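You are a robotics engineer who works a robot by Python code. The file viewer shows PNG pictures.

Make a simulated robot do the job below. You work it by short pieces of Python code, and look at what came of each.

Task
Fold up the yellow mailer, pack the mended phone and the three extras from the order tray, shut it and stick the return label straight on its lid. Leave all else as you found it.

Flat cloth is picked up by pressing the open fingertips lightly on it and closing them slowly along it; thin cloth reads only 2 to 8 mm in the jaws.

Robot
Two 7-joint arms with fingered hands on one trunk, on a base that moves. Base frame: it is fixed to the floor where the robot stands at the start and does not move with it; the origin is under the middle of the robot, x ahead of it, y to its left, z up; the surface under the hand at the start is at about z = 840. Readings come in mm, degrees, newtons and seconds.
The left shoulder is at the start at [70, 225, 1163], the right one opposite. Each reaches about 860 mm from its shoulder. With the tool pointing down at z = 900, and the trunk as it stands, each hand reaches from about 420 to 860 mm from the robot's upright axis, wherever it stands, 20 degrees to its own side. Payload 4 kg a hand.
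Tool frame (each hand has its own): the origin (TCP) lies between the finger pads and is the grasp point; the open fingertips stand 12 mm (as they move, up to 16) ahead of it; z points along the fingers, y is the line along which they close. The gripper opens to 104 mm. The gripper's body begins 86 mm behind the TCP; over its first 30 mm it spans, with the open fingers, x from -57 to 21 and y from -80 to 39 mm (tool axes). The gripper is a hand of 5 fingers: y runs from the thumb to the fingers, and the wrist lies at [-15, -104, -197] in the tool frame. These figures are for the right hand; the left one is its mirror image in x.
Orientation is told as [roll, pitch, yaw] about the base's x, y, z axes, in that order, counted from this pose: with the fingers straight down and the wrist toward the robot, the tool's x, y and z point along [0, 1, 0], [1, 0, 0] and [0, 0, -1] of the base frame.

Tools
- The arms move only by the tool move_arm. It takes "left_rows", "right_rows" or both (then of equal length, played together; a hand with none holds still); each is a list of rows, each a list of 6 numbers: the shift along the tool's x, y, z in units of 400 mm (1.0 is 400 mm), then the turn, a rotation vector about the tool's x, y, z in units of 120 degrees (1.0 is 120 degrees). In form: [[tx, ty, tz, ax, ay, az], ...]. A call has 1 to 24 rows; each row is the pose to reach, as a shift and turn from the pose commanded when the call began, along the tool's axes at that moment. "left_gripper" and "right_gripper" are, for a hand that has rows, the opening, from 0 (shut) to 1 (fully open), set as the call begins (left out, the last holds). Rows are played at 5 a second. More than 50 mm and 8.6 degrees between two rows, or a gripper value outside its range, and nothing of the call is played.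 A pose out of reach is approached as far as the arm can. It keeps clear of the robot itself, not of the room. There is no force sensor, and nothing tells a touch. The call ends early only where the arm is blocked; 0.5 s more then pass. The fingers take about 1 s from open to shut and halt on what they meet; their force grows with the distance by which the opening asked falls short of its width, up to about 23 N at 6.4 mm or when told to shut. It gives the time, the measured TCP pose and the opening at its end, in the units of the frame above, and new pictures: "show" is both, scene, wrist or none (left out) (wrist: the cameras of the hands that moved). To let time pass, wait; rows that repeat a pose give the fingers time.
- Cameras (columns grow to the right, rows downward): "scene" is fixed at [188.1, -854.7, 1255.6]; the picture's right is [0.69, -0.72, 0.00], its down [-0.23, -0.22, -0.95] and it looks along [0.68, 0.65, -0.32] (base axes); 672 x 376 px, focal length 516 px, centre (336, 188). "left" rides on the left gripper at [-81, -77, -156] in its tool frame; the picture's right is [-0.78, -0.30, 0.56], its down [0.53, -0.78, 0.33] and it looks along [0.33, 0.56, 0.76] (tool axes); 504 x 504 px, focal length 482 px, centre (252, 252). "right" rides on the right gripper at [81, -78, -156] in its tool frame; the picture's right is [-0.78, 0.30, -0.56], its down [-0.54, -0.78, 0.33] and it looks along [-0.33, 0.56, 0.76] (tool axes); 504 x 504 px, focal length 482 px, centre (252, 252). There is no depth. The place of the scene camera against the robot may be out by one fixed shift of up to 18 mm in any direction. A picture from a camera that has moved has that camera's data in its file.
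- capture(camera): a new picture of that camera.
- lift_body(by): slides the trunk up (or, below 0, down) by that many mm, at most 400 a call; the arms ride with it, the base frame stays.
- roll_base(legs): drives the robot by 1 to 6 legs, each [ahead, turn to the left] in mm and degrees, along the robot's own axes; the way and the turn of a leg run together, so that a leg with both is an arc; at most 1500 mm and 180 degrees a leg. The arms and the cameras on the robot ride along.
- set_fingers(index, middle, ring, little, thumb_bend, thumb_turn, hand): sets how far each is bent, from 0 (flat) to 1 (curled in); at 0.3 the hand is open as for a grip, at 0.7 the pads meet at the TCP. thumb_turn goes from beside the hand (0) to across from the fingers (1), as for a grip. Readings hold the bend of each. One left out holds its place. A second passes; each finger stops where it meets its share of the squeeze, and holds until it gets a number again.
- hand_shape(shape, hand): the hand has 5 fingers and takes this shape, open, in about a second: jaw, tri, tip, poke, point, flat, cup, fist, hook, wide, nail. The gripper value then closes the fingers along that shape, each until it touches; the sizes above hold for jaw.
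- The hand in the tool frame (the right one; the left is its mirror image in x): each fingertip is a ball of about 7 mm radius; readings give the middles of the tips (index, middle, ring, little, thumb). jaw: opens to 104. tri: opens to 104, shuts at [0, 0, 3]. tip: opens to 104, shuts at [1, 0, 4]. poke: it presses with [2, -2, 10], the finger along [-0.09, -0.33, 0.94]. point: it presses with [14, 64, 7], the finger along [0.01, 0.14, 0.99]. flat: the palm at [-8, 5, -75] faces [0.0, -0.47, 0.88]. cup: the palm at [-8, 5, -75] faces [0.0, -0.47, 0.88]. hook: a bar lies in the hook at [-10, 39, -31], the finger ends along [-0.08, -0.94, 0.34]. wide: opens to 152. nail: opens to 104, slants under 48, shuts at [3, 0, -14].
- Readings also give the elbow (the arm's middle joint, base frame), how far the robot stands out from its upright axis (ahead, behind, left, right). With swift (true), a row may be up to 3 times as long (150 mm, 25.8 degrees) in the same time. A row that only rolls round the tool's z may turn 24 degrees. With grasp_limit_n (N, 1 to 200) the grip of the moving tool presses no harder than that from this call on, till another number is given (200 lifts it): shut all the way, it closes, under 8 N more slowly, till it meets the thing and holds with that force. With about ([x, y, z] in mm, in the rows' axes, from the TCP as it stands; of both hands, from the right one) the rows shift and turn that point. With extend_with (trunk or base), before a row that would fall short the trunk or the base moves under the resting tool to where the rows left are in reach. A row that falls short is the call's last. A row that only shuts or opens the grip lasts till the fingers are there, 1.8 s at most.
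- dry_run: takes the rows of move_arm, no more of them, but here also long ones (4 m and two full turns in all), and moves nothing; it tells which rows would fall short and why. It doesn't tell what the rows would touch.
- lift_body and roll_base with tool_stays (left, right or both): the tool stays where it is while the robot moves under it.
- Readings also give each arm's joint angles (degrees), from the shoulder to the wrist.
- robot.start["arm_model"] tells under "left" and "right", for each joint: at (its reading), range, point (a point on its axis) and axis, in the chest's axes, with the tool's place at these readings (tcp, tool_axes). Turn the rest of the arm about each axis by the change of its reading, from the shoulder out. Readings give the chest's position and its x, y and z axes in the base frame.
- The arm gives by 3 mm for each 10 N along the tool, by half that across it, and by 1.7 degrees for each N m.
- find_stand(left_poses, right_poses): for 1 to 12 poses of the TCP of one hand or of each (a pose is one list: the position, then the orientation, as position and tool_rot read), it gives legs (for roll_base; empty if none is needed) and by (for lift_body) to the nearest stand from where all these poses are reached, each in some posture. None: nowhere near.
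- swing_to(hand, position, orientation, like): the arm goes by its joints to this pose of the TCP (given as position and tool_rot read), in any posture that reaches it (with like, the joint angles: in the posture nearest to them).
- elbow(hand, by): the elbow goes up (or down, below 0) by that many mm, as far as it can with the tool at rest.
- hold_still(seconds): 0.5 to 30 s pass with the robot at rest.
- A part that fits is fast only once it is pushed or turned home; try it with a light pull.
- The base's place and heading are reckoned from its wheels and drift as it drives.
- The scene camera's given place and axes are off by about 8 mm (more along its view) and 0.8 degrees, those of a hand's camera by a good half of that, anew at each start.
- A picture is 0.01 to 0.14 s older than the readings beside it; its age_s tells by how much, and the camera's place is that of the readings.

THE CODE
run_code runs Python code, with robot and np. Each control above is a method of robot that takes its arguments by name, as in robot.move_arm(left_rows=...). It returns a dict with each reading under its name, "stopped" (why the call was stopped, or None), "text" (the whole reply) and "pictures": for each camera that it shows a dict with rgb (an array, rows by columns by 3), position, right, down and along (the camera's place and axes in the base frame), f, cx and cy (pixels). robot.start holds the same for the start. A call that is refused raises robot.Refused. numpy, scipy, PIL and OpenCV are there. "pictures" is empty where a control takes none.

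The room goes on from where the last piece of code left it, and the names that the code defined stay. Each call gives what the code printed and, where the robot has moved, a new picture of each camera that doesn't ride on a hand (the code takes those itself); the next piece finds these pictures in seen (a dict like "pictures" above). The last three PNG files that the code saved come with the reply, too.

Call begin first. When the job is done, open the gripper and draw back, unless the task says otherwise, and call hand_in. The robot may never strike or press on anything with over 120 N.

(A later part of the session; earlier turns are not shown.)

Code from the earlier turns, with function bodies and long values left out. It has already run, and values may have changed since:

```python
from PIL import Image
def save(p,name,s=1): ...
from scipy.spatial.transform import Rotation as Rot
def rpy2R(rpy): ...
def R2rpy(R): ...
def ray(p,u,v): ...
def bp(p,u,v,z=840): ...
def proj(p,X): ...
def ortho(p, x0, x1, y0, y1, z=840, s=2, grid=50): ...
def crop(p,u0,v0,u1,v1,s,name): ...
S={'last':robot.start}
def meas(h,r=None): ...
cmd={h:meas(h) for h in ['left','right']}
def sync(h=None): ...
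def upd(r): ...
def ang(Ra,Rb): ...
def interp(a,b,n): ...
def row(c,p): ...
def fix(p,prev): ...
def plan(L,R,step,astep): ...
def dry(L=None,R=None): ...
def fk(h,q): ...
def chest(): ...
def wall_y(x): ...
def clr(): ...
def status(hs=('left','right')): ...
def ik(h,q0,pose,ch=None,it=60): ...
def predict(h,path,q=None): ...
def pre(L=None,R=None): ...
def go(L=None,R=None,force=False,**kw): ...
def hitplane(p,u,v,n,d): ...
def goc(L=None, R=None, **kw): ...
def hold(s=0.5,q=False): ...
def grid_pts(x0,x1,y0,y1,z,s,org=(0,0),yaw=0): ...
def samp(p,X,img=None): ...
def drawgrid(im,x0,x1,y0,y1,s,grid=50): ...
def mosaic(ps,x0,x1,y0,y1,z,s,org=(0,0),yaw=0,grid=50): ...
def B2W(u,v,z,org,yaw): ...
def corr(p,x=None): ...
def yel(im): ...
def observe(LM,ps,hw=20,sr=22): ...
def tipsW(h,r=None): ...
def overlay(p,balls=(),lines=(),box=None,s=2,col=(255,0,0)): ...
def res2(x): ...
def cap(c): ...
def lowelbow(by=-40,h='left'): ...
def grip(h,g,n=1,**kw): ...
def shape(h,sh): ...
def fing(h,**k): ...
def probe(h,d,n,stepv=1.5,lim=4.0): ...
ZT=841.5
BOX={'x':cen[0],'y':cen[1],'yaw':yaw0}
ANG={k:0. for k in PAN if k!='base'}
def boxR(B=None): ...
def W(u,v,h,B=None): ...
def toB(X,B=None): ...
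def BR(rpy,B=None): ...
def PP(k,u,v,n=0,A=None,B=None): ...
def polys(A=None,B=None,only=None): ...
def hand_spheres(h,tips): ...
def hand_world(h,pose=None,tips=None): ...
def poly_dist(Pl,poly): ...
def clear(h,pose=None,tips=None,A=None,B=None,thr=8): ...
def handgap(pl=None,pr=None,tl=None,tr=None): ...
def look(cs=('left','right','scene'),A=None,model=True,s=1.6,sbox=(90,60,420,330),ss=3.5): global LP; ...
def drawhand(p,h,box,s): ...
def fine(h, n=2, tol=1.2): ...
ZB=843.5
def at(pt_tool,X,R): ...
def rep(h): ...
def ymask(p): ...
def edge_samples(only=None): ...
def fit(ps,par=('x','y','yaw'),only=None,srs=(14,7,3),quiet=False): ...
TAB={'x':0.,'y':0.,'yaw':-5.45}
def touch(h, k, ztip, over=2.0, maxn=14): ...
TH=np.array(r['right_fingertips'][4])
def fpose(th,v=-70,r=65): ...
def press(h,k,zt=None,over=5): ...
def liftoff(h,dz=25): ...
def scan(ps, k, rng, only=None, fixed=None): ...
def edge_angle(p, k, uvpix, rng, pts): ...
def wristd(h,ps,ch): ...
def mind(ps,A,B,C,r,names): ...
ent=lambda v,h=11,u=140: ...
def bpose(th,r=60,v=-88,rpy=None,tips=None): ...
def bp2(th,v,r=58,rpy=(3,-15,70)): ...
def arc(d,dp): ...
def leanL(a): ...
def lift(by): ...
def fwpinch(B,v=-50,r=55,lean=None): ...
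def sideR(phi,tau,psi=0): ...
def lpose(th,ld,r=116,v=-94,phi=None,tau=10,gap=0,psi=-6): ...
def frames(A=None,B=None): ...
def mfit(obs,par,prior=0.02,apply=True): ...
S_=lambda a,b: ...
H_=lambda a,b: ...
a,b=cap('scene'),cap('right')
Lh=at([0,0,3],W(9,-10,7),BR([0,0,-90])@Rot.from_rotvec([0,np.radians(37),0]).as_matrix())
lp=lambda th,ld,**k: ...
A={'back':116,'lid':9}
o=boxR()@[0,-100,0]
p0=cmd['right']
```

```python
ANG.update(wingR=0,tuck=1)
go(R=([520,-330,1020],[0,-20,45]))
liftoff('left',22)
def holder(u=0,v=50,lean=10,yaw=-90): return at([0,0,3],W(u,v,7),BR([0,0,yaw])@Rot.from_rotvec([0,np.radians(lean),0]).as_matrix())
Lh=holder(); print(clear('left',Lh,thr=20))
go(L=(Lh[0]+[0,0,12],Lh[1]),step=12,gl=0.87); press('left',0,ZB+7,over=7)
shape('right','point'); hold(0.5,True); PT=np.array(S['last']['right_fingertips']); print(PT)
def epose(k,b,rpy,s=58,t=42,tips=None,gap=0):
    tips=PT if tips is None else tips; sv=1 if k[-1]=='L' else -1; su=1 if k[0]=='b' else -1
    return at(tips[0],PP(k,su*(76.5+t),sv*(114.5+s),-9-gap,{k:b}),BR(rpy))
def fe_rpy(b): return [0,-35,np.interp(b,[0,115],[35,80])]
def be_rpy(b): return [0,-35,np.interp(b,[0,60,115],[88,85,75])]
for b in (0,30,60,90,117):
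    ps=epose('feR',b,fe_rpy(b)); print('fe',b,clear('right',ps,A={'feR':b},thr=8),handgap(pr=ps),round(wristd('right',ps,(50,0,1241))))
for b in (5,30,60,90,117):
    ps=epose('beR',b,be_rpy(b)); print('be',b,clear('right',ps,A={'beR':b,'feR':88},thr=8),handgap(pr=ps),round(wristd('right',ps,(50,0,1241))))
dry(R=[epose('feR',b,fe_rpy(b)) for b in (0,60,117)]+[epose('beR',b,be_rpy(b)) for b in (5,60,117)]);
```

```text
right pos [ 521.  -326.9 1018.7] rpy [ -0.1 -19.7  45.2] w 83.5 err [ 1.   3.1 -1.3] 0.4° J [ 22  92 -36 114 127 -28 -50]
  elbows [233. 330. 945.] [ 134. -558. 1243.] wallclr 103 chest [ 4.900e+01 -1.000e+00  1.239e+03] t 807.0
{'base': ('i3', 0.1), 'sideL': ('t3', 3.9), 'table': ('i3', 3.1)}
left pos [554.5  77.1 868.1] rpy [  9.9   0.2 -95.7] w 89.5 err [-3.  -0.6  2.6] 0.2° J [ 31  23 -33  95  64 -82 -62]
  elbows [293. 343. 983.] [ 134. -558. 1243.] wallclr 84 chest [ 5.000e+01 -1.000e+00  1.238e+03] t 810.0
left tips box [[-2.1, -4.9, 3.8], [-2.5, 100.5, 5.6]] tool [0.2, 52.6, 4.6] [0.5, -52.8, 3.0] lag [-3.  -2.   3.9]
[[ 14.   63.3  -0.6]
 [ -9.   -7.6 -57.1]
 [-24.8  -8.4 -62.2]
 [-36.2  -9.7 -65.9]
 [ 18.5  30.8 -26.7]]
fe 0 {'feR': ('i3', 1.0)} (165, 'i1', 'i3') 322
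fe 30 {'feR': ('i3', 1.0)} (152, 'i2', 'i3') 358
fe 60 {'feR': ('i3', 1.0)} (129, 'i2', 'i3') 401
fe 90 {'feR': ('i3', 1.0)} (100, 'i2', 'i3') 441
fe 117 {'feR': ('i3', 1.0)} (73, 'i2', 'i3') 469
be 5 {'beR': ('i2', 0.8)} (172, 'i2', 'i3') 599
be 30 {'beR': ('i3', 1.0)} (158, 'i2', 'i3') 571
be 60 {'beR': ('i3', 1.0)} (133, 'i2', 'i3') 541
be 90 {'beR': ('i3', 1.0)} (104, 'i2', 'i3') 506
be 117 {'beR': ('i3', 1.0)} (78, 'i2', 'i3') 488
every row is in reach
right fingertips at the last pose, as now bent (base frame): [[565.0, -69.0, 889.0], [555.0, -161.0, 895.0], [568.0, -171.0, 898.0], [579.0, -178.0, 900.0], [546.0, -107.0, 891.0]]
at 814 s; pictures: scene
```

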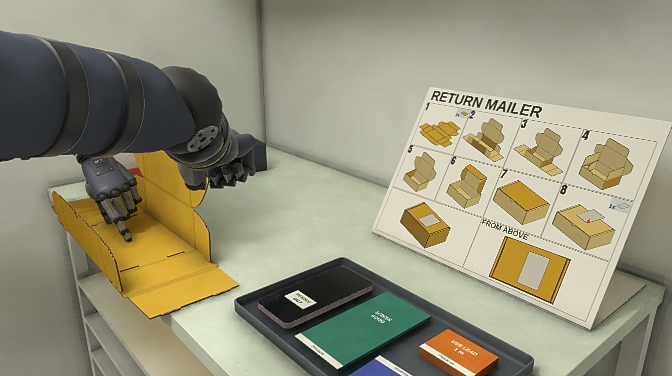

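```python
fit([cap('scene'),cap('left')],srs=(8,4,3))
p0=epose('feR',0,fe_rpy(0),gap=14)
print(clear('right',epose('feR',90,fe_rpy(90)),A={'feR':90},thr=25))
go(R=[(p0[0]+boxR()@[-10,-70,70],p0[1]),(p0[0]+boxR()@[-10,-30,10],p0[1]),p0]); fine('right')
go(R=[epose('feR',b,fe_rpy(b)) for b in range(0,121,8)],step=6,astep=4); rep('right'); rep('left')
ANG['feR']=116
look(('left','right','scene'),sbox=(30,60,270,330),ss=3.5)
```

```text
fit {'x': 555.3, 'y': 29.5, 'yaw': -5.8} n [211, 90] med 0.55
{'feR': ('i3', 1.0)}
right pos [ 398.6 -164.6  844. ] rpy [ -0.4 -34.9  29.6] w 96.1 err [ 0.1  4.7 -3.3] 0.4° J [  54   65 -128  127  112   58  -59]
  elbows [289. 336. 983.] [ 235. -519. 1141.] wallclr 92 chest [  47.    0. 1243.] t 818.7
right pos [ 521.6 -116.6  856.4] rpy [  0.  -35.1  74.3] w 96.1 err [ 0.4 -2.4  4.5] 0.1° J [  79   50 -128   93   36   34   28]
  elbows [287. 336. 978.] [ 336. -467. 1182.] wallclr 92 chest [ 4.900e+01 -1.000e+00  1.239e+03] t 827.8
right tips box [[-22.8, -97.1, 49.5], [-35.2, -136.4, 51.9]] tool [12.8, 62.1, -1.1] [18.2, 30.1, -26.5] lag [ 0.4 -2.4  4.5]
left tips box [[-5.0, -6.9, 5.7], [-4.0, 100.4, 7.5]] tool [-0.4, 53.2, 4.2] [0.7, -54.1, 3.0] lag [-2.8 -1.6  5.6]
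at 828 s; pictures: scene, s.png, h.png
```

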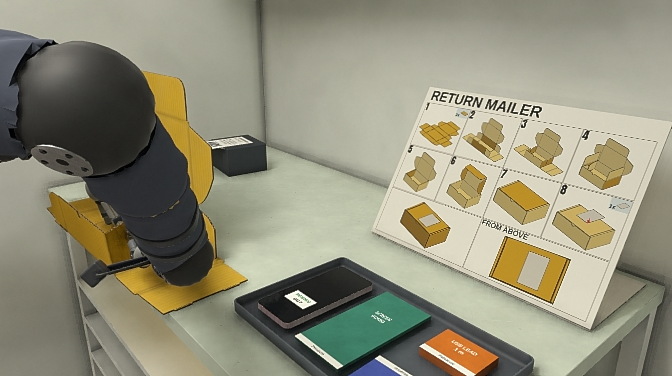

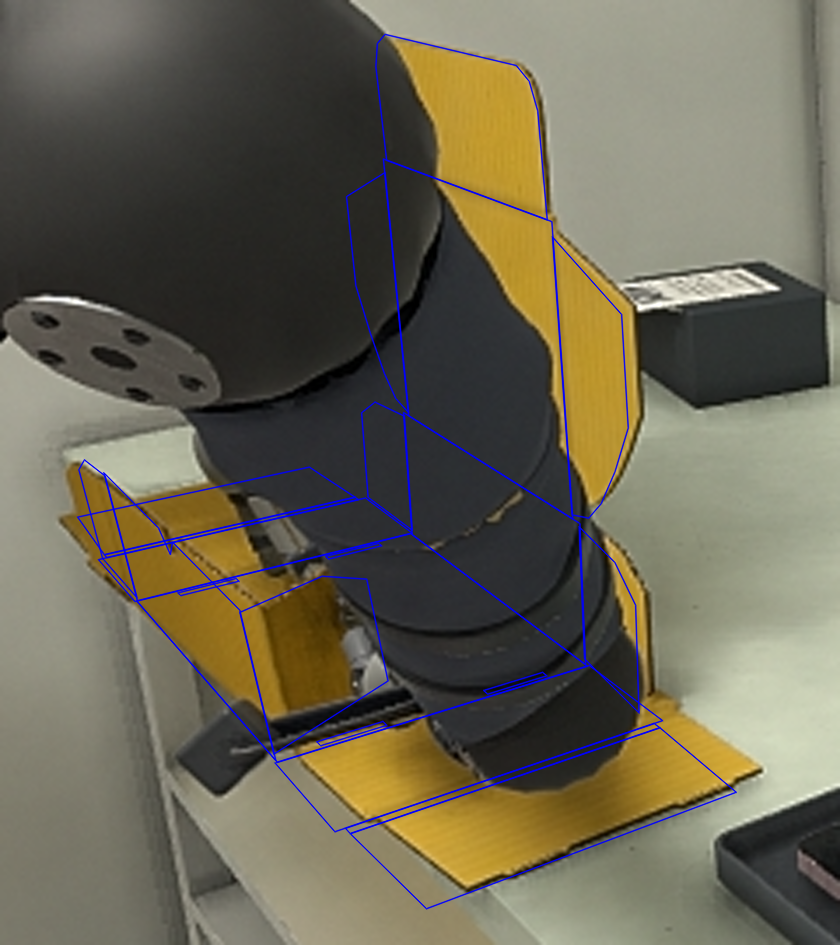

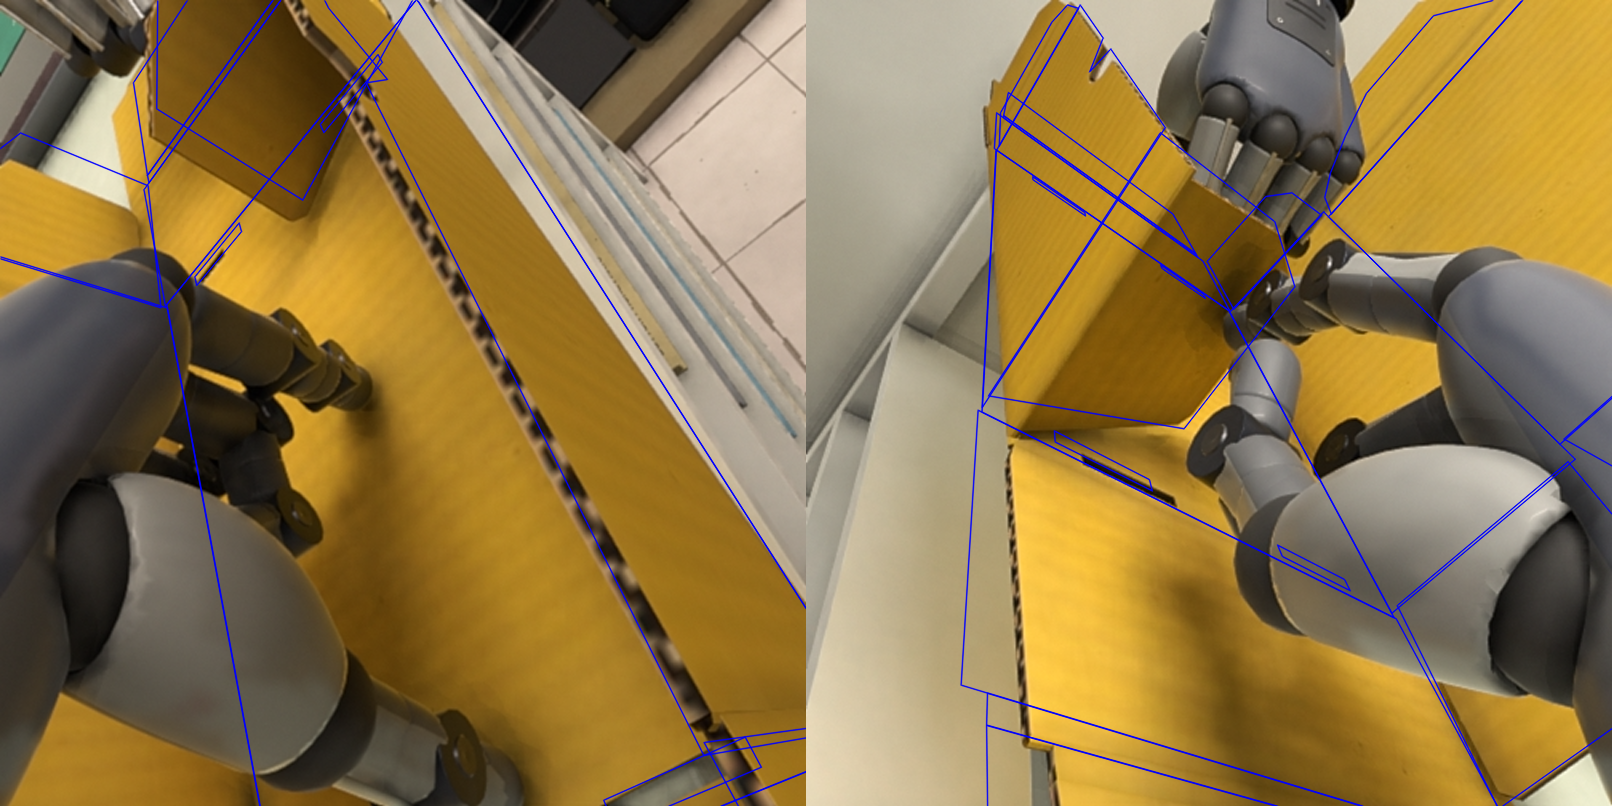

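```python
BOX['yaw']=-2; BOX['x']+=3
fit([LP['scene'],LP['left'],LP['right']],par=('x','y','yaw','front'),srs=(14,7,3),only=['base','front','feL','sideR','inR','sideL','inL','lid','tuck','wingR','beR'])
T=toB(tipsW('right')[0]); 
def ear_angle(k,X):
    bs=np.arange(-10,150,0.5); d=[]
    for b in bs:
        R,t=frames({k:b})[k]; q=R.T@(X-t); d.append(abs(q[2]+9)+(1e3 if abs(q[1])<114 else 0))
    return bs[int(np.argmin(d))]
print(ear_angle('feR',tipsW('right')[0])); ANG['feR']=ear_angle('feR',tipsW('right')[0])
Image.fromarray(np.hstack([overlay(LP[c],lines=polys(),s=1.6) for c in ('left','right')])).save('h.png')
```

```text
fit {'x': 560.1, 'y': 32.9, 'yaw': -2.7, 'front': 85.6} n [240, 83, 47] med 0.62
118.0
at 828 s; pictures: h.png
```

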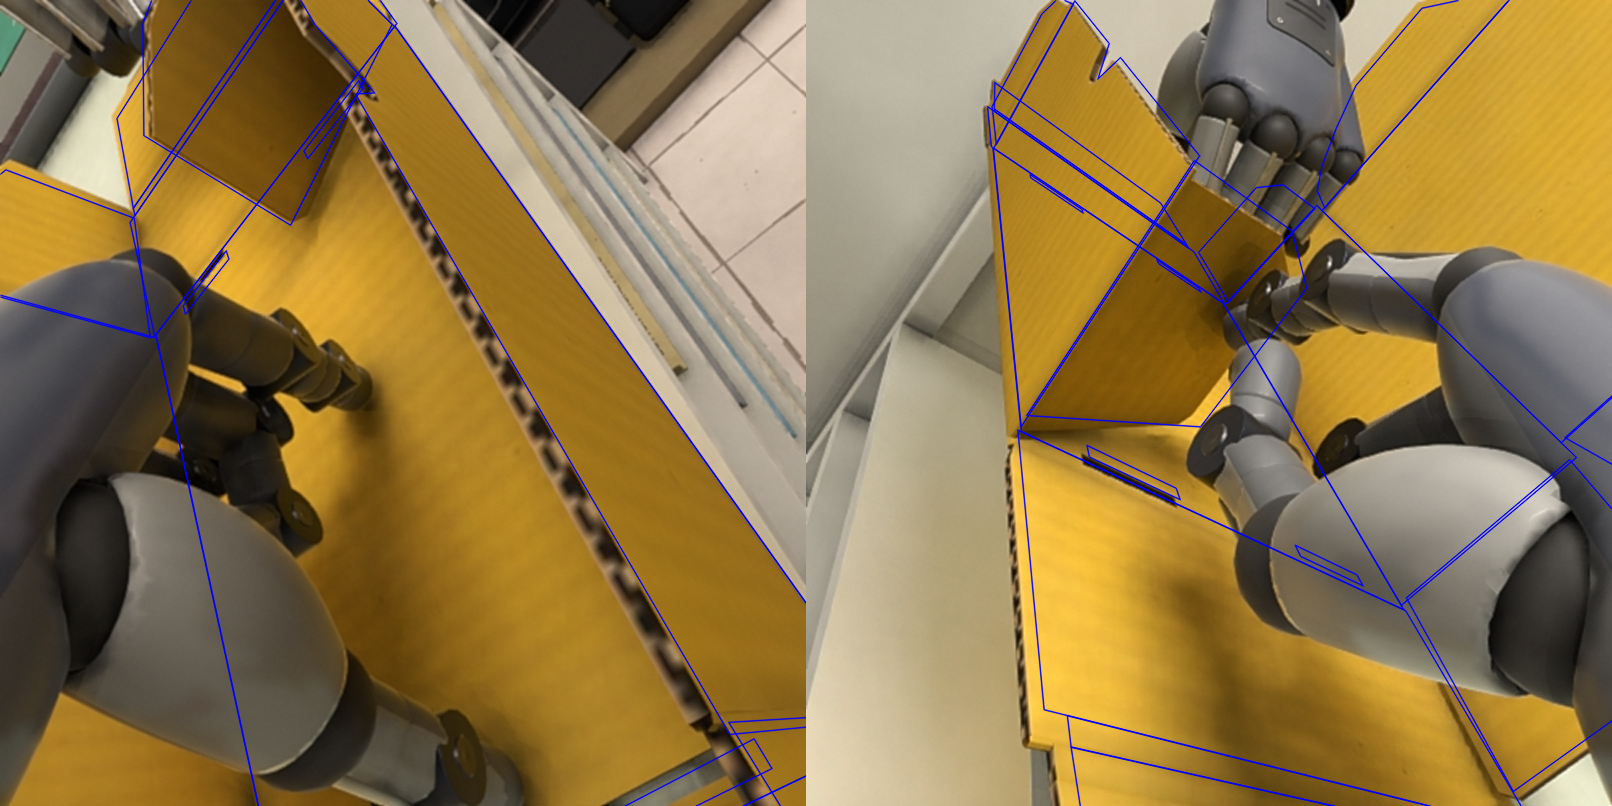

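```python
hold(25,True)
status()
look()
```

```text
left pos [555.1  75.3 852.6] rpy [ 10.    0.1 -95.8] w 93.9 err [-2.4 -2.4  4.6] 0.1° J [ 30  22 -33  93  63 -81 -64]
right pos [ 522.  -116.4  856.3] rpy [  0.  -35.1  74.3] w 96.1 err [ 0.8 -2.2  4.4] 0.1° J [  79   50 -128   93   36   34   28]
  elbows [287. 336. 978.] [ 338. -466. 1180.] wallclr 92 chest [ 4.900e+01 -1.000e+00  1.239e+03] t 852.8
at 853 s; pictures: scene, s.png, h.png
```

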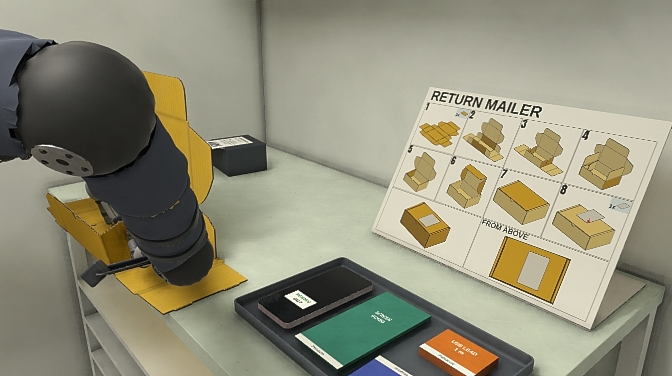

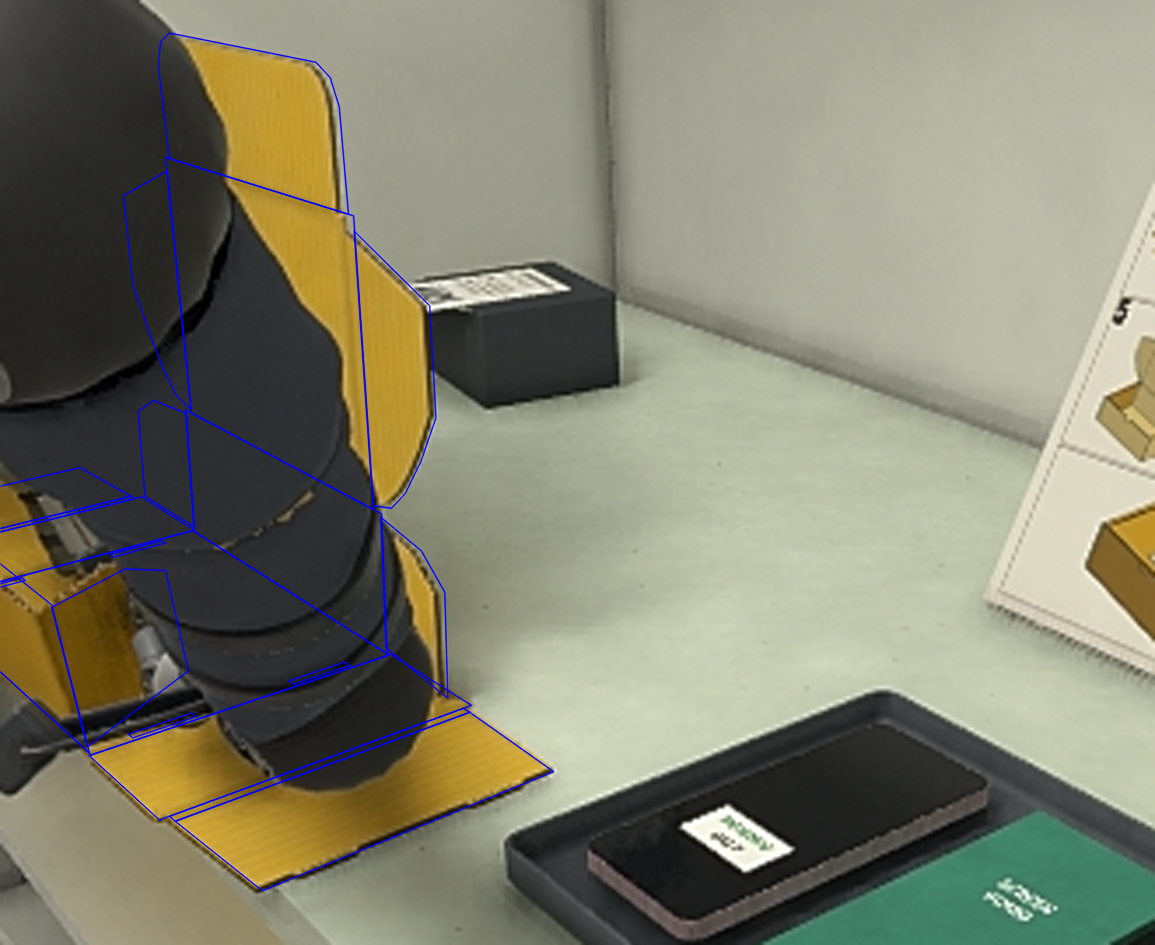

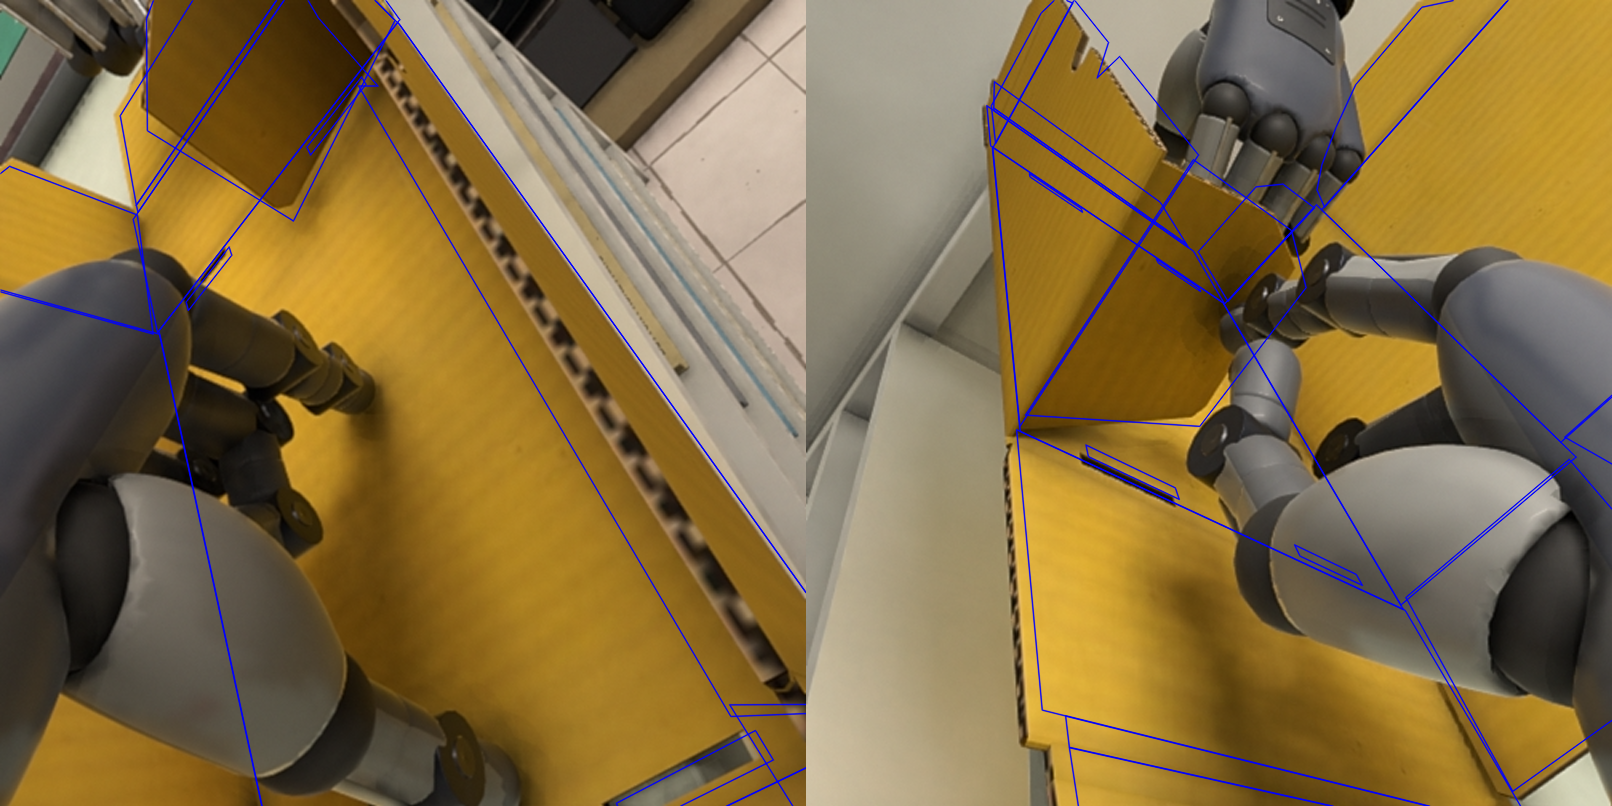

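```python
print(PT,TH)
sync('right')
go(R=[epose('feR',b,fe_rpy(b)) for b in (112,100,90,80)],step=12)
look()
```

```text
[[ 14.   63.3  -0.6]
 [ -9.   -7.6 -57.1]
 [-24.8  -8.4 -62.2]
 [-36.2  -9.7 -65.9]
 [ 18.5  30.8 -26.7]] [  1.1 -28.  -14.2]
right pos [ 517.7 -151.1  851.5] rpy [ -0.1 -34.9  63.5] w 96.1 err [-1.3  0.5 -1.4] 0.2° J [  69   59 -118   99   40   26   20]
  elbows [286. 340. 980.] [ 289. -501. 1169.] wallclr 88 chest [  48.   -0. 1241.] t 854.5
at 854 s; pictures: scene, s.png, h.png
```

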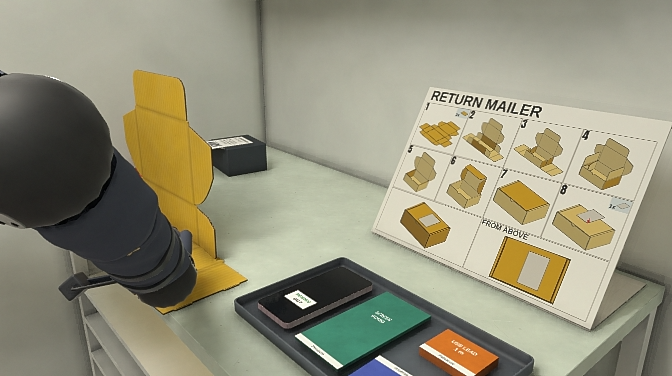

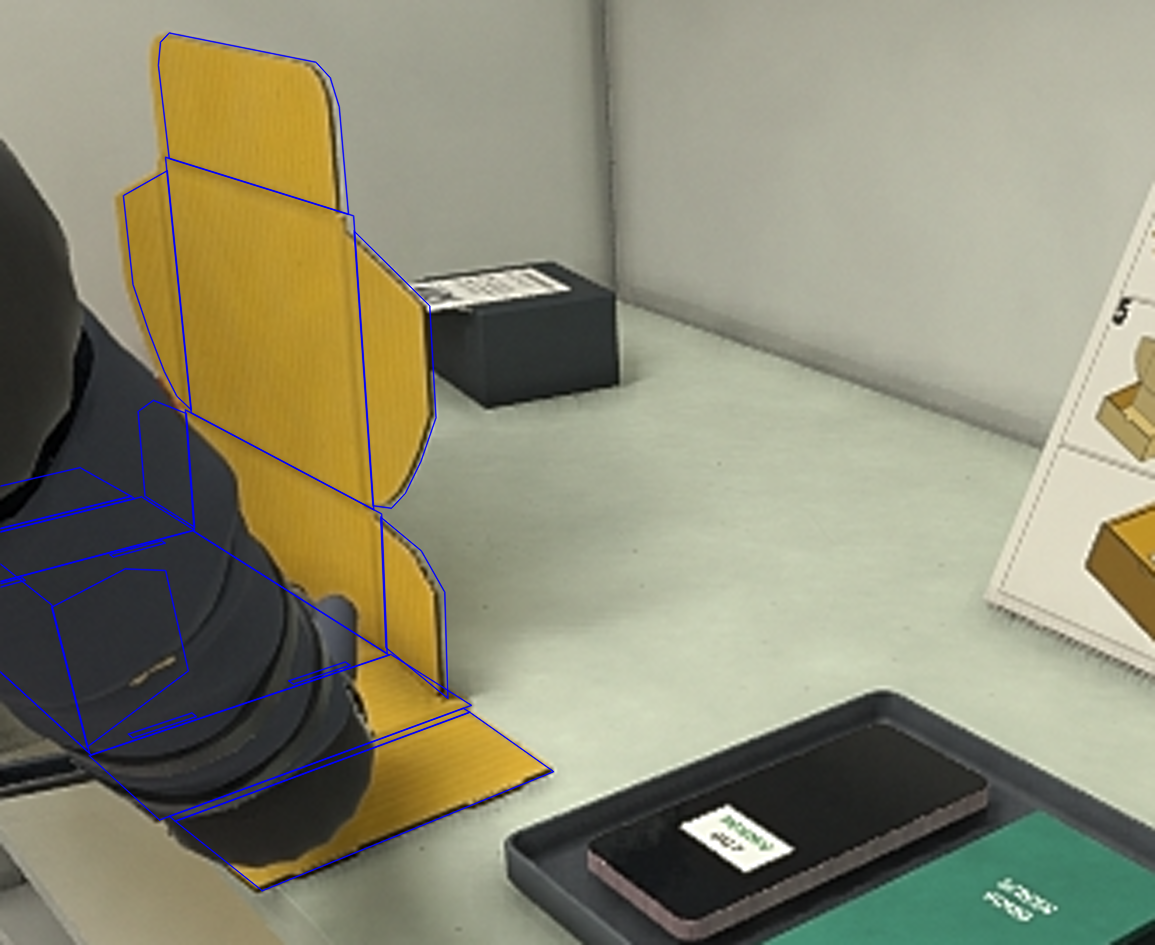

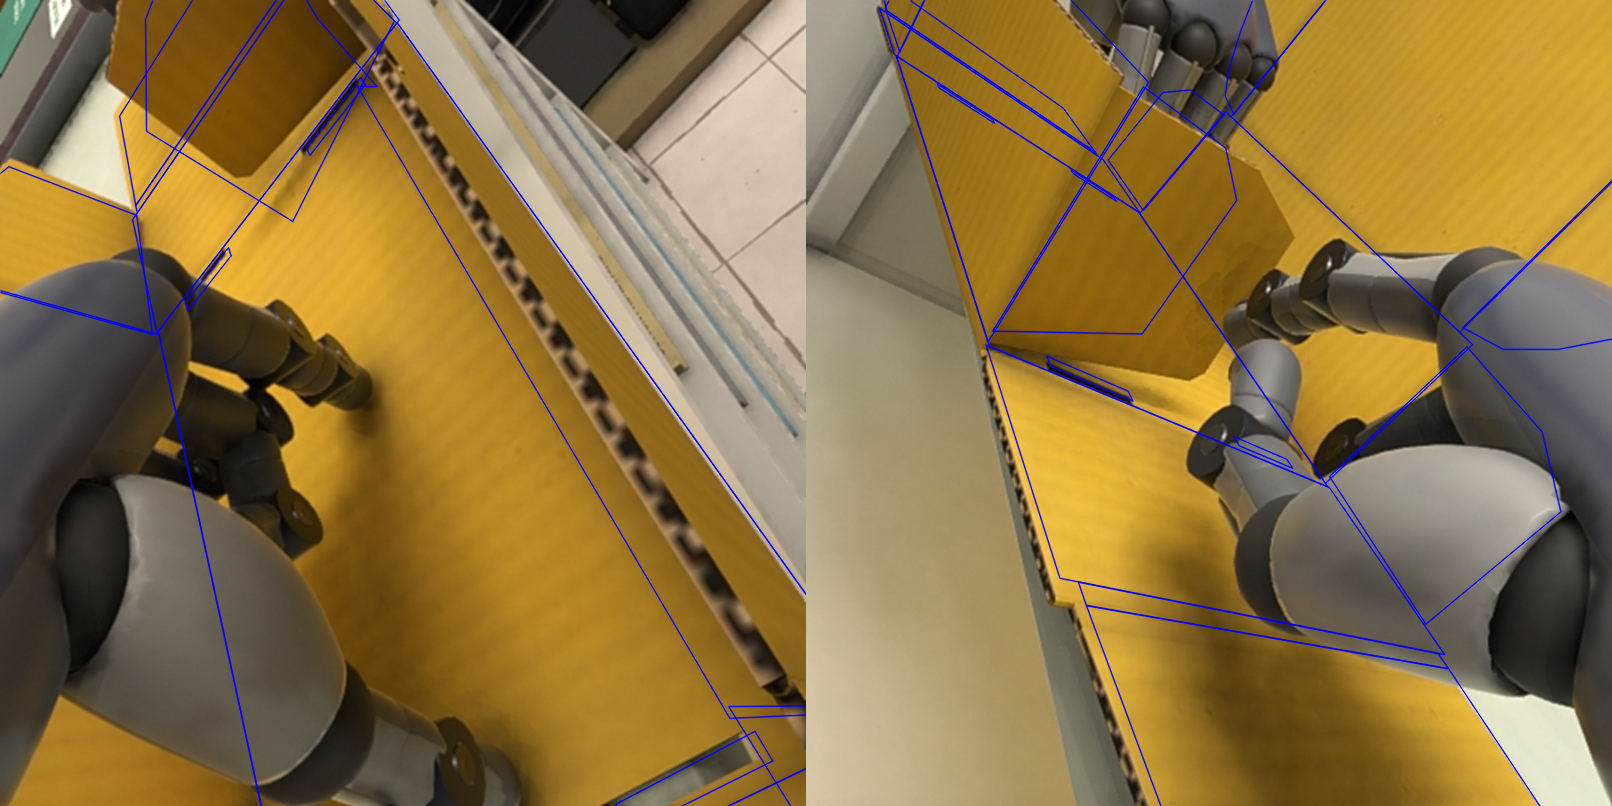

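```python
# corner pixels (h.png, scale 1.6)
pr_=LP['right']; pl_=LP['left']
px=lambda x,y,off=0:np.array([(x-off+0.5)/1.6-0.5,(y+0.5)/1.6-0.5])
obs=[(pr_,'feR',-79.5,-187,px(1200,380,806)),(pr_,'feR',-135,-187,px(1295,237,806)),(pr_,'feR',-148,-162,px(1259,170,806)),(pl_,'feR',-79.5,-187,px(245,180)),(pl_,'feR',-135,-187,px(108,78))]
ANG['feR']=100
mfit(obs,['feR'])
mfit(obs,['feR','front'],apply=False)
crop(pr_,150,40,350,260,4,'c.png')
for b in [-25,-10,0,20,40,60,80,100,117]:
    ps=epose('beR',b,be_rpy(max(b,0))); print(b,ps[0].round(),clear('right',ps,PT,{'beR':max(b,5)}),handgap(None,ps,None,PT))
```

```text
{'feR': 94.4} res [-6.7  6.8 -0.8 10.7  4.6  9.1  7.6  5.2  5.7 13.8]
{'feR': 93.6, 'front': 81.5} res [-0.9  0.4  0.7 -0.2  1.5 -1.7  0.6 -0.5  1.1  0.2]
-25 [ 673. -188.  847.] {} (180, 'i2', 'i3')
-10 [ 659. -194.  848.] {} (177, 'i2', 'i3')
0 [ 649. -196.  848.] {'beR': ('i2', 5.8)} (173, 'i2', 'i3')
20 [ 628. -195.  849.] {'beR': ('i3', 1.0)} (163, 'i2', 'i3')
40 [ 609. -187.  850.] {'beR': ('i3', 1.0)} (148, 'i2', 'i3')
60 [ 593. -173.  851.] {'beR': ('i3', 1.0)} (131, 'i2', 'i3')
80 [ 581. -155.  852.] {'beR': ('i3', 1.0)} (111, 'i2', 'i3')
100 [ 575. -135.  852.] {'beR': ('i3', 1.0)} (91, 'i2', 'i3')
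117 [ 576. -118.  852.] {'beR': ('i3', 1.0)} (77, 'i2', 'i3')
at 854 s; pictures: c.png
```

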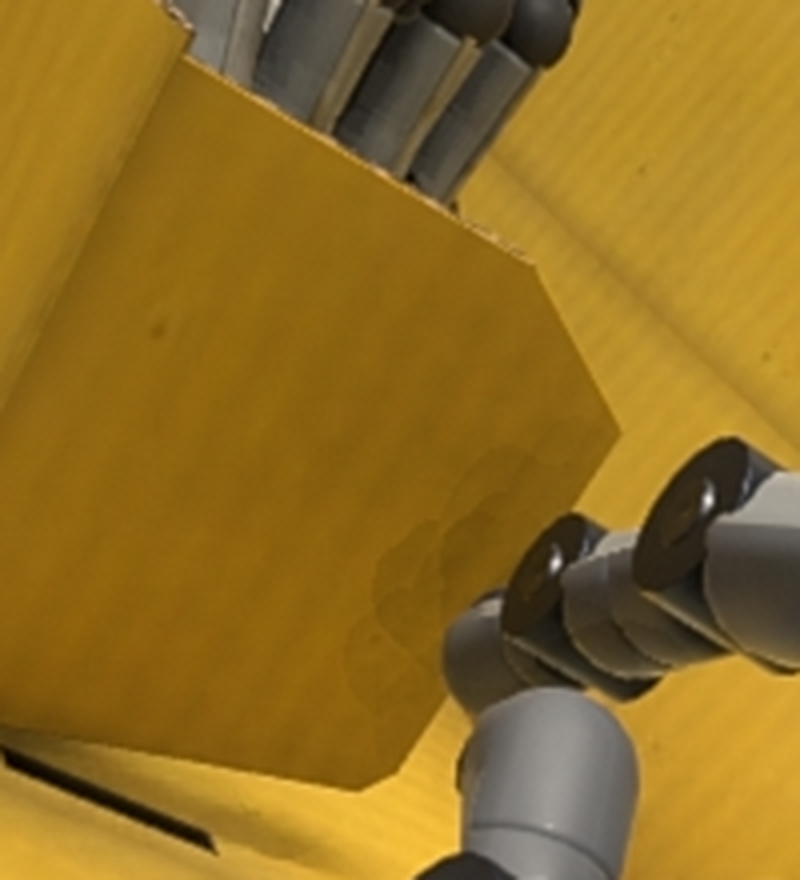

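```python
ANG['feR']=93.6; ANG['front']=81.5
def chk(h,path,tips=None,A=None,thr=6,start=None):
    c0=start or cmd[h]; worst={}
    for w in path:
        w=fix(w,c0); n=max(1,int(np.ceil(max(np.linalg.norm(w[0]-c0[0])/6,ang(w[1],c0[1])/3))))
        for q in interp(c0,w,n):
            for k,v in clear(h,q,tips,A,thr=thr).items():
                if k not in worst or v[1]<worst[k][1]: worst[k]=v
            g=handgap(q,None,tips,None) if h=='left' else handgap(None,q,None,tips)
            if 'hand' not in worst or g[0]<worst['hand'][0]: worst['hand']=g
        c0=w
    return worst
ev=boxR()[:,1]; eu=boxR()[:,0]
a=epose('beR',-10,be_rpy(0)); c0=cmd['right']
path=[(c0[0]-ev*50,c0[1]),(a[0]-ev*45-eu*50,a[1]),(a[0]-ev*45,a[1]),a]
print(chk('right',path,PT,thr=12)); pre(R=path)
C,r,nm=hand_world('right',path[2],PT); print('lowest',(C[:,2]-r).min()-ZT)
```

```text
{'hand': (110, 'i2', 'i3')}
pred right J [  68.   23. -131.   21.   25.   83.   56.] maxerr 7.9 elbow [ 400. -340. 1115.] 
lowest 26.551759097829404
at 854 s; pictures: none, as the robot has not moved
```

```python
a=epose('beR',-4,be_rpy(0))
path=[(c0[0]-ev*50,c0[1]),(a[0]-ev*35-eu*50,a[1]),(a[0]-ev*35,a[1]),a]
print(chk('right',path,PT,thr=12)); pre(R=path); dry(R=path)
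for p in path: print(p[0].round(),R2rpy(p[1]))
```

```text
{'hand': (110, 'i2', 'i3'), 'beR': ('i2', 10.4)}
pred right J [  70.   25. -130.   27.   24.   80.   55.] maxerr 0.1 elbow [ 398. -355. 1124.] 
every row is in reach
right fingertips at the last pose, as now bent (base frame): [[641.0, -143.0, 882.0], [657.0, -234.0, 889.0], [672.0, -240.0, 892.0], [684.0, -245.0, 895.0], [634.0, -185.0, 885.0]]
[ 517. -201.  853.] [ 6.36110936e-15 -3.50000000e+01  6.35553106e+01]
[ 602. -228.  848.] [  0.         -35.          85.25096274]
[ 652. -230.  848.] [  0.         -35.          85.25096274]
[ 653. -196.  848.] [  0.         -35.          85.25096274]
at 854 s; pictures: scene
```

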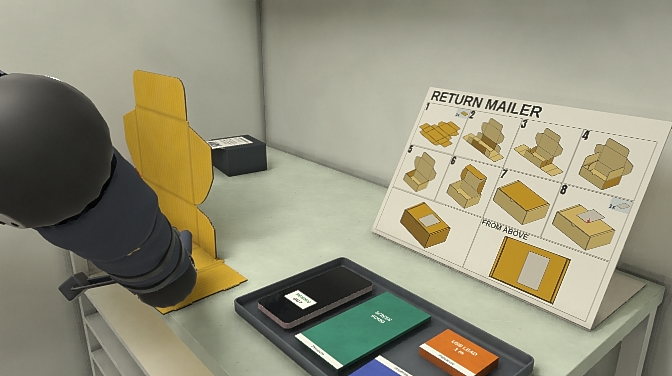

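```python
def trayclr(h,pose,tips=None):
    C,r,nm=hand_world(h,pose,tips); q=np.array([toB(c,TAB) for c in C]); m=q[:,1]-r<-245
    return (round(float((C[m,2]-r[m]).min()-ZT-22),1) if m.any() else None)
print([trayclr('right',p,PT) for p in path])
path=[(p[0]+[0,0,4],p[1]) for p in path[:3]]+[a]
go(R=path,step=20)
look()
```

```text
[27.3, 15.7, 15.7, 22.3]
right pos [ 649.6 -194.5  845.4] rpy [  0.1 -35.1  84.9] w 96.1 err [-3.7  1.  -2.5] 0.3° J [  69   28 -122   31   16   77   56]
  elbows [289. 340. 975.] [ 396. -367. 1123.] wallclr 88 chest [  48.    0. 1239.] t 857.6
at 858 s; pictures: scene, s.png, h.png
```

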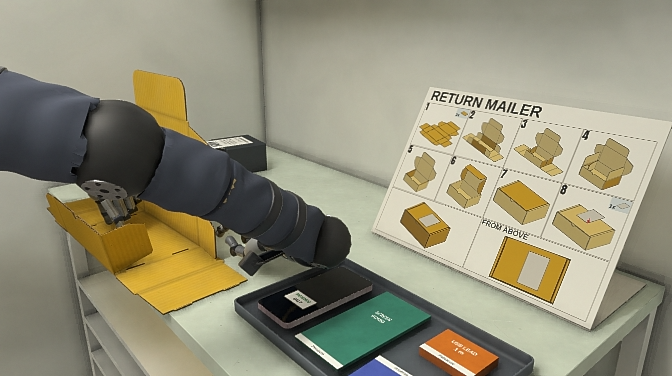

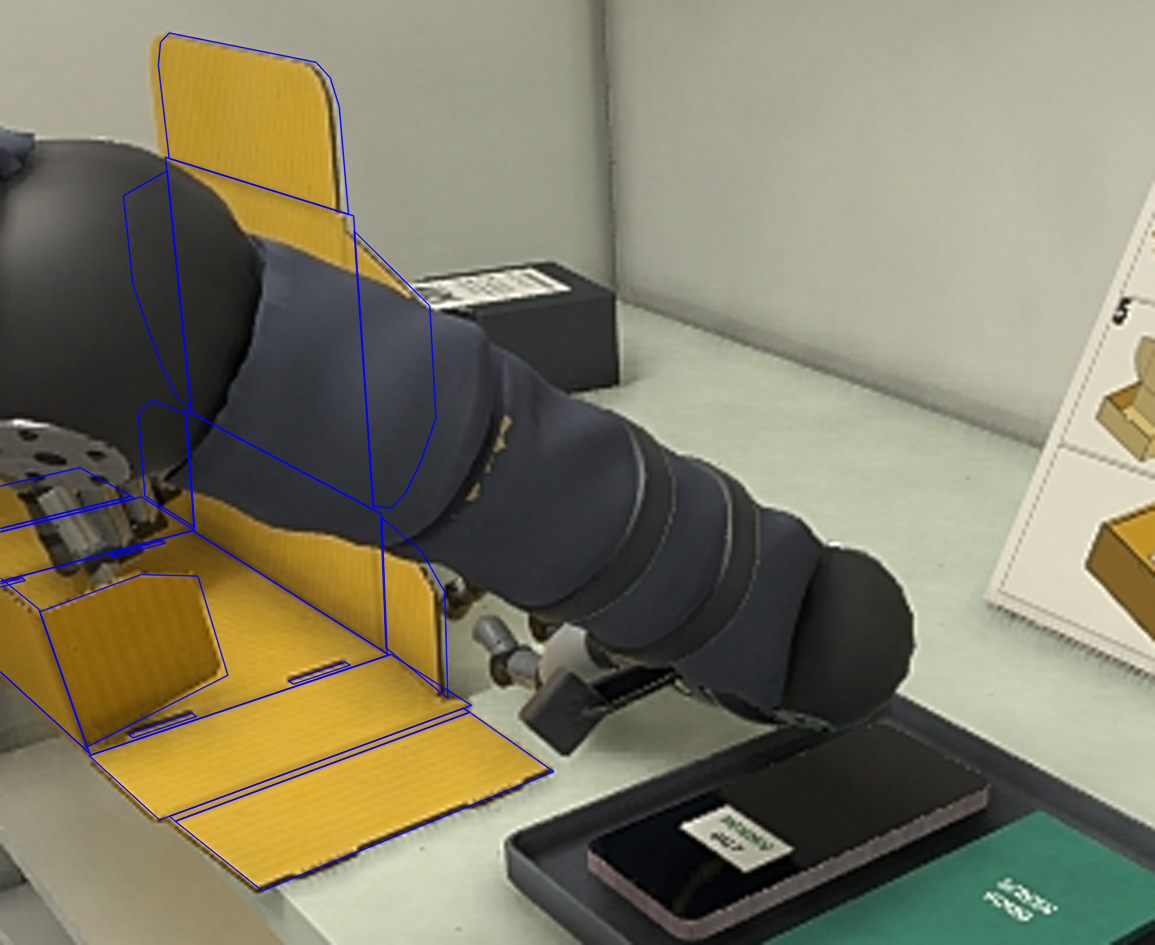

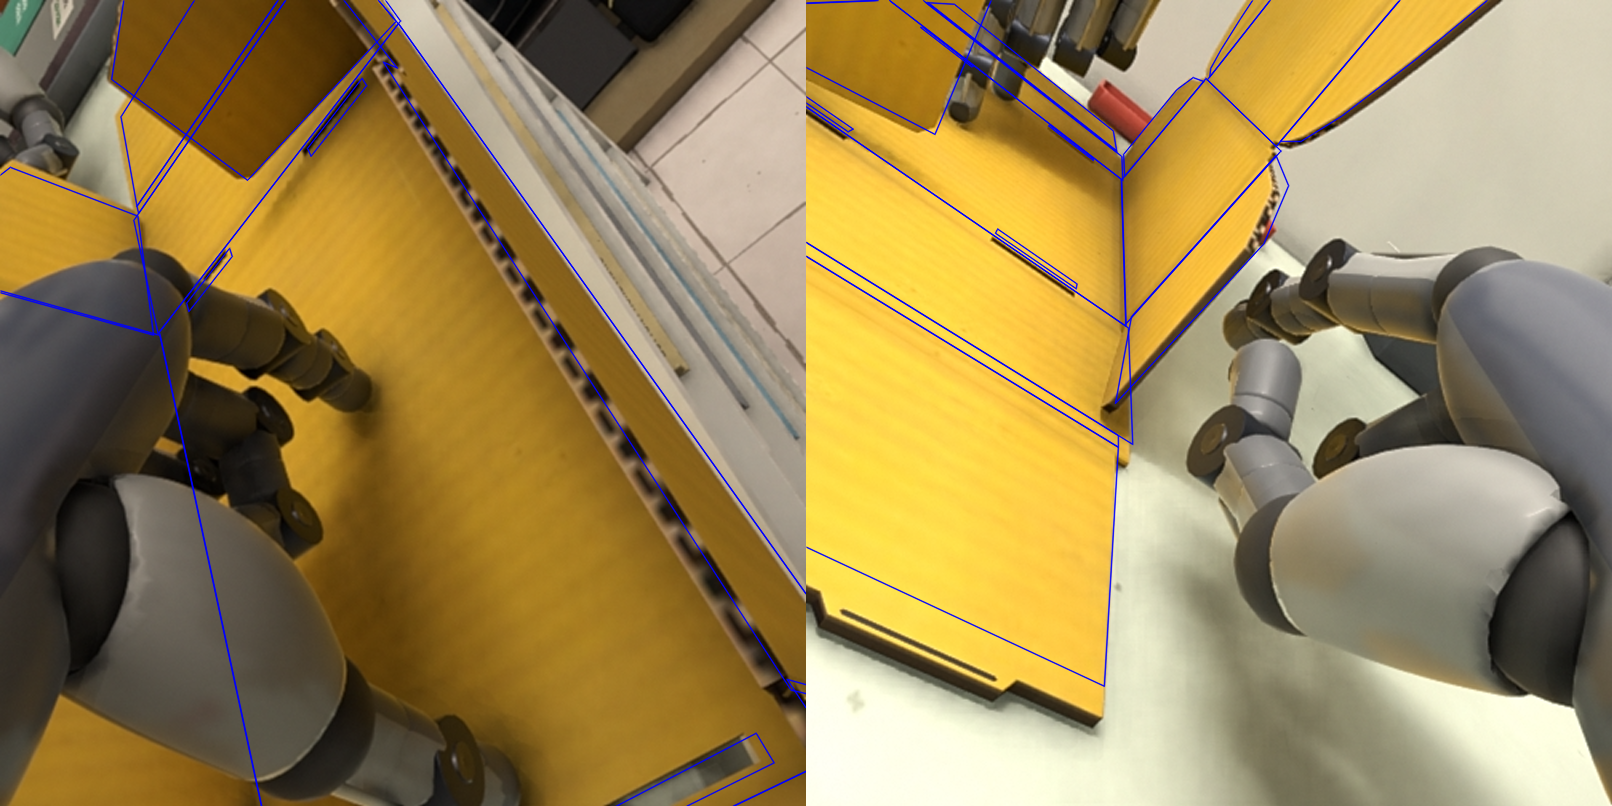

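```python
go(R=[epose('beR',b,be_rpy(b)) for b in range(5,71,8)],step=8)
ANG['beR']=ear_angle('beR',tipsW('right')[0]); print(ANG['beR'])
look()
```

```text
right pos [ 582.8 -164.9  850.7] rpy [  0.2 -35.4  80.2] w 0.0 err [-3.8  0.2 -0.8] 0.5° J [  75   44 -122   69   17   52   48]
  elbows [288. 337. 979.] [ 357. -444. 1162.] wallclr 91 chest [  48.   -0. 1239.] t 861.7
69.5
at 862 s; pictures: scene, s.png, h.png
```

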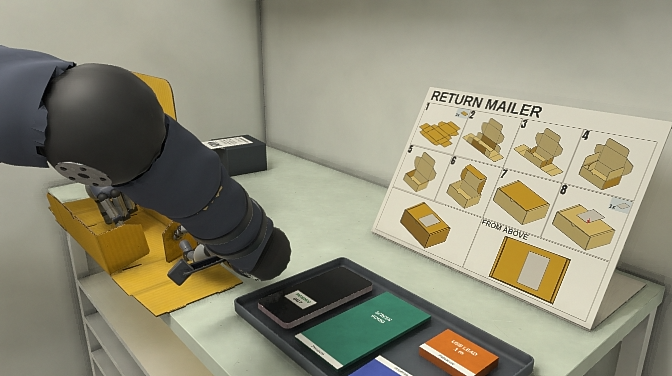

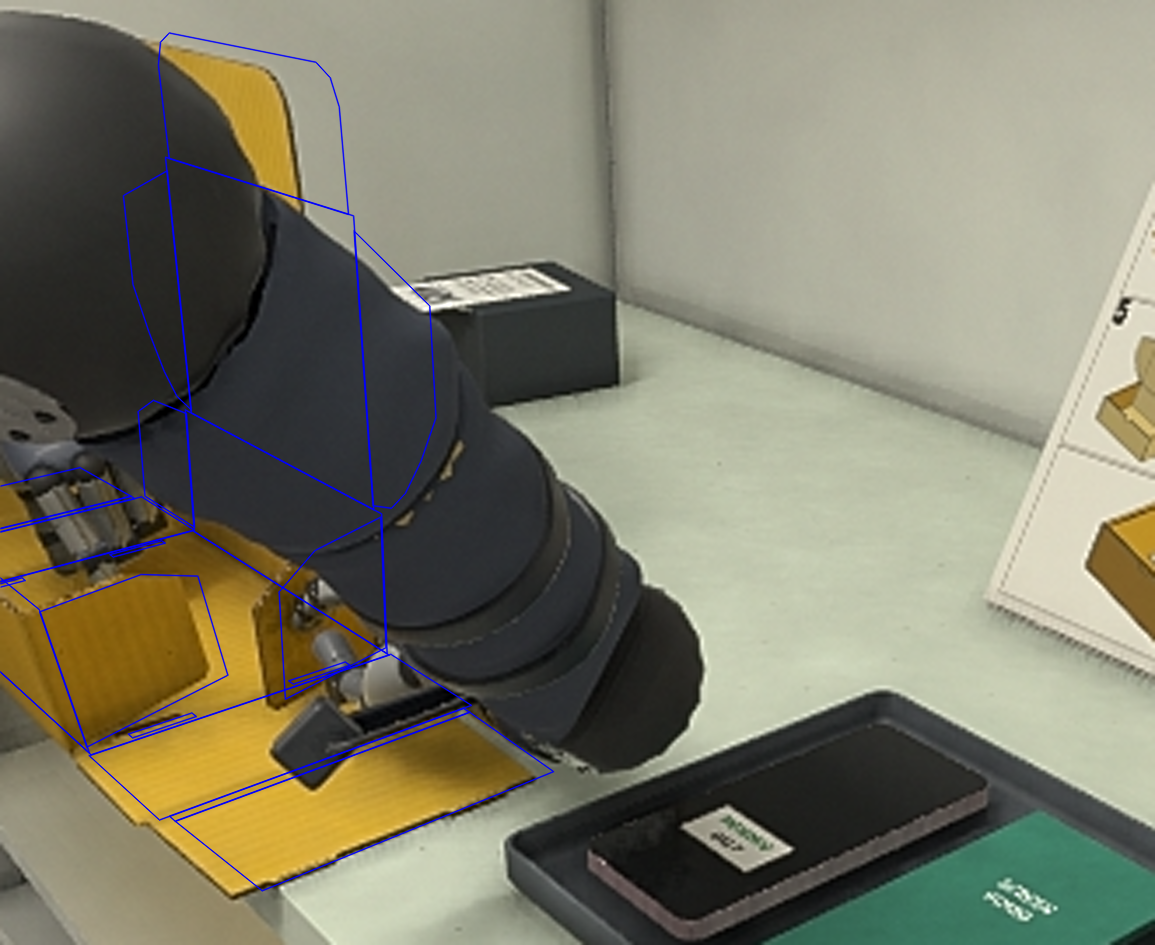

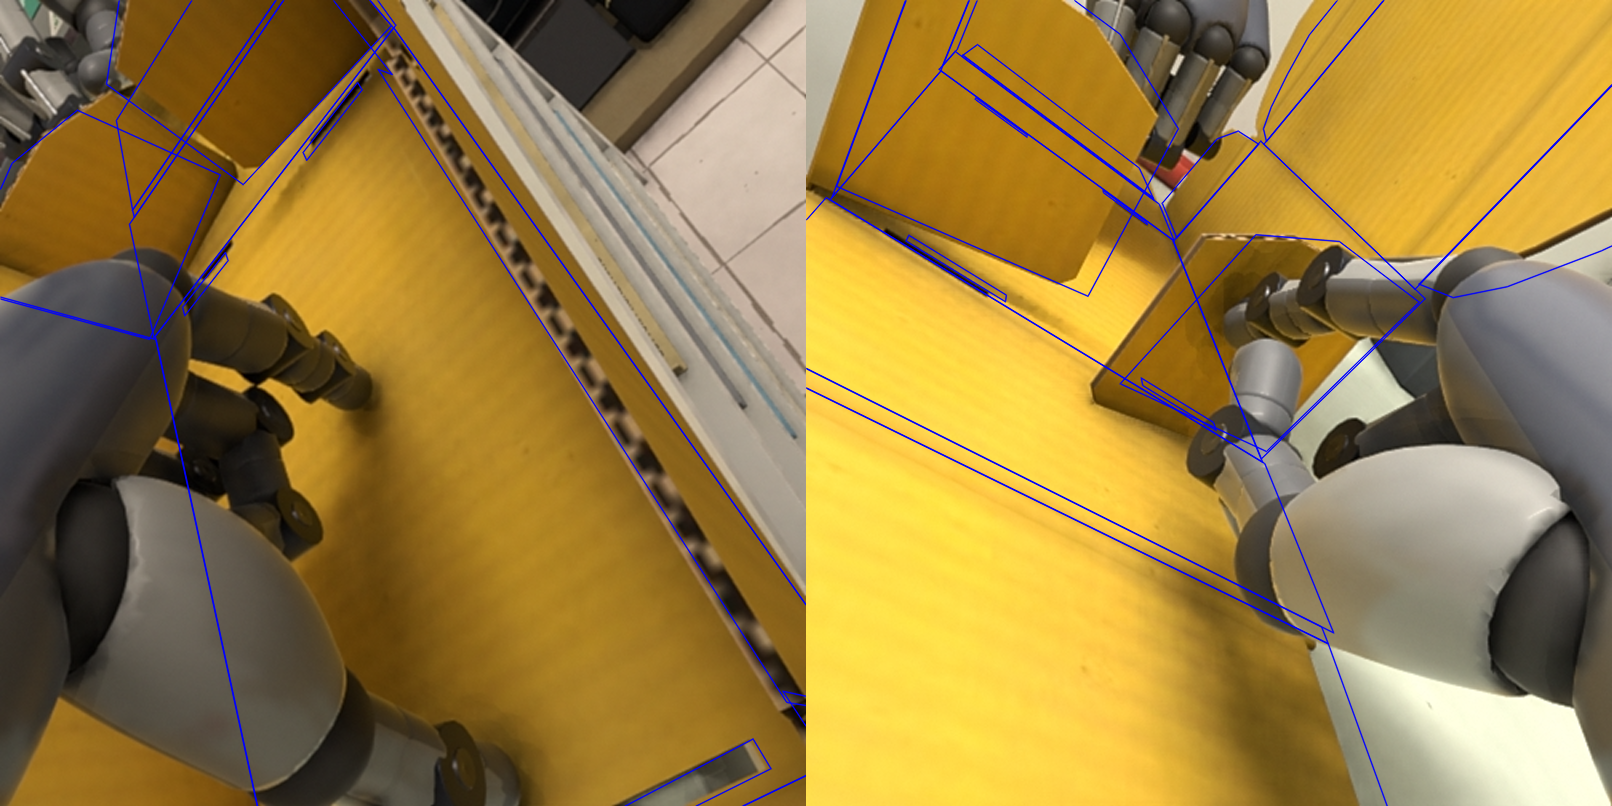

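```python
fit(list(LP.values()),par=('x','y','yaw','back','beR'))
print(ear_angle('beR',tipsW('right')[0]))
look()
```

```text
fit {'x': 556.5, 'y': 28.5, 'yaw': -4.3, 'back': 91.4, 'beR': 66.1} n [62, 69, 239] med 0.53
71.0
at 862 s; pictures: s.png, h.png
```

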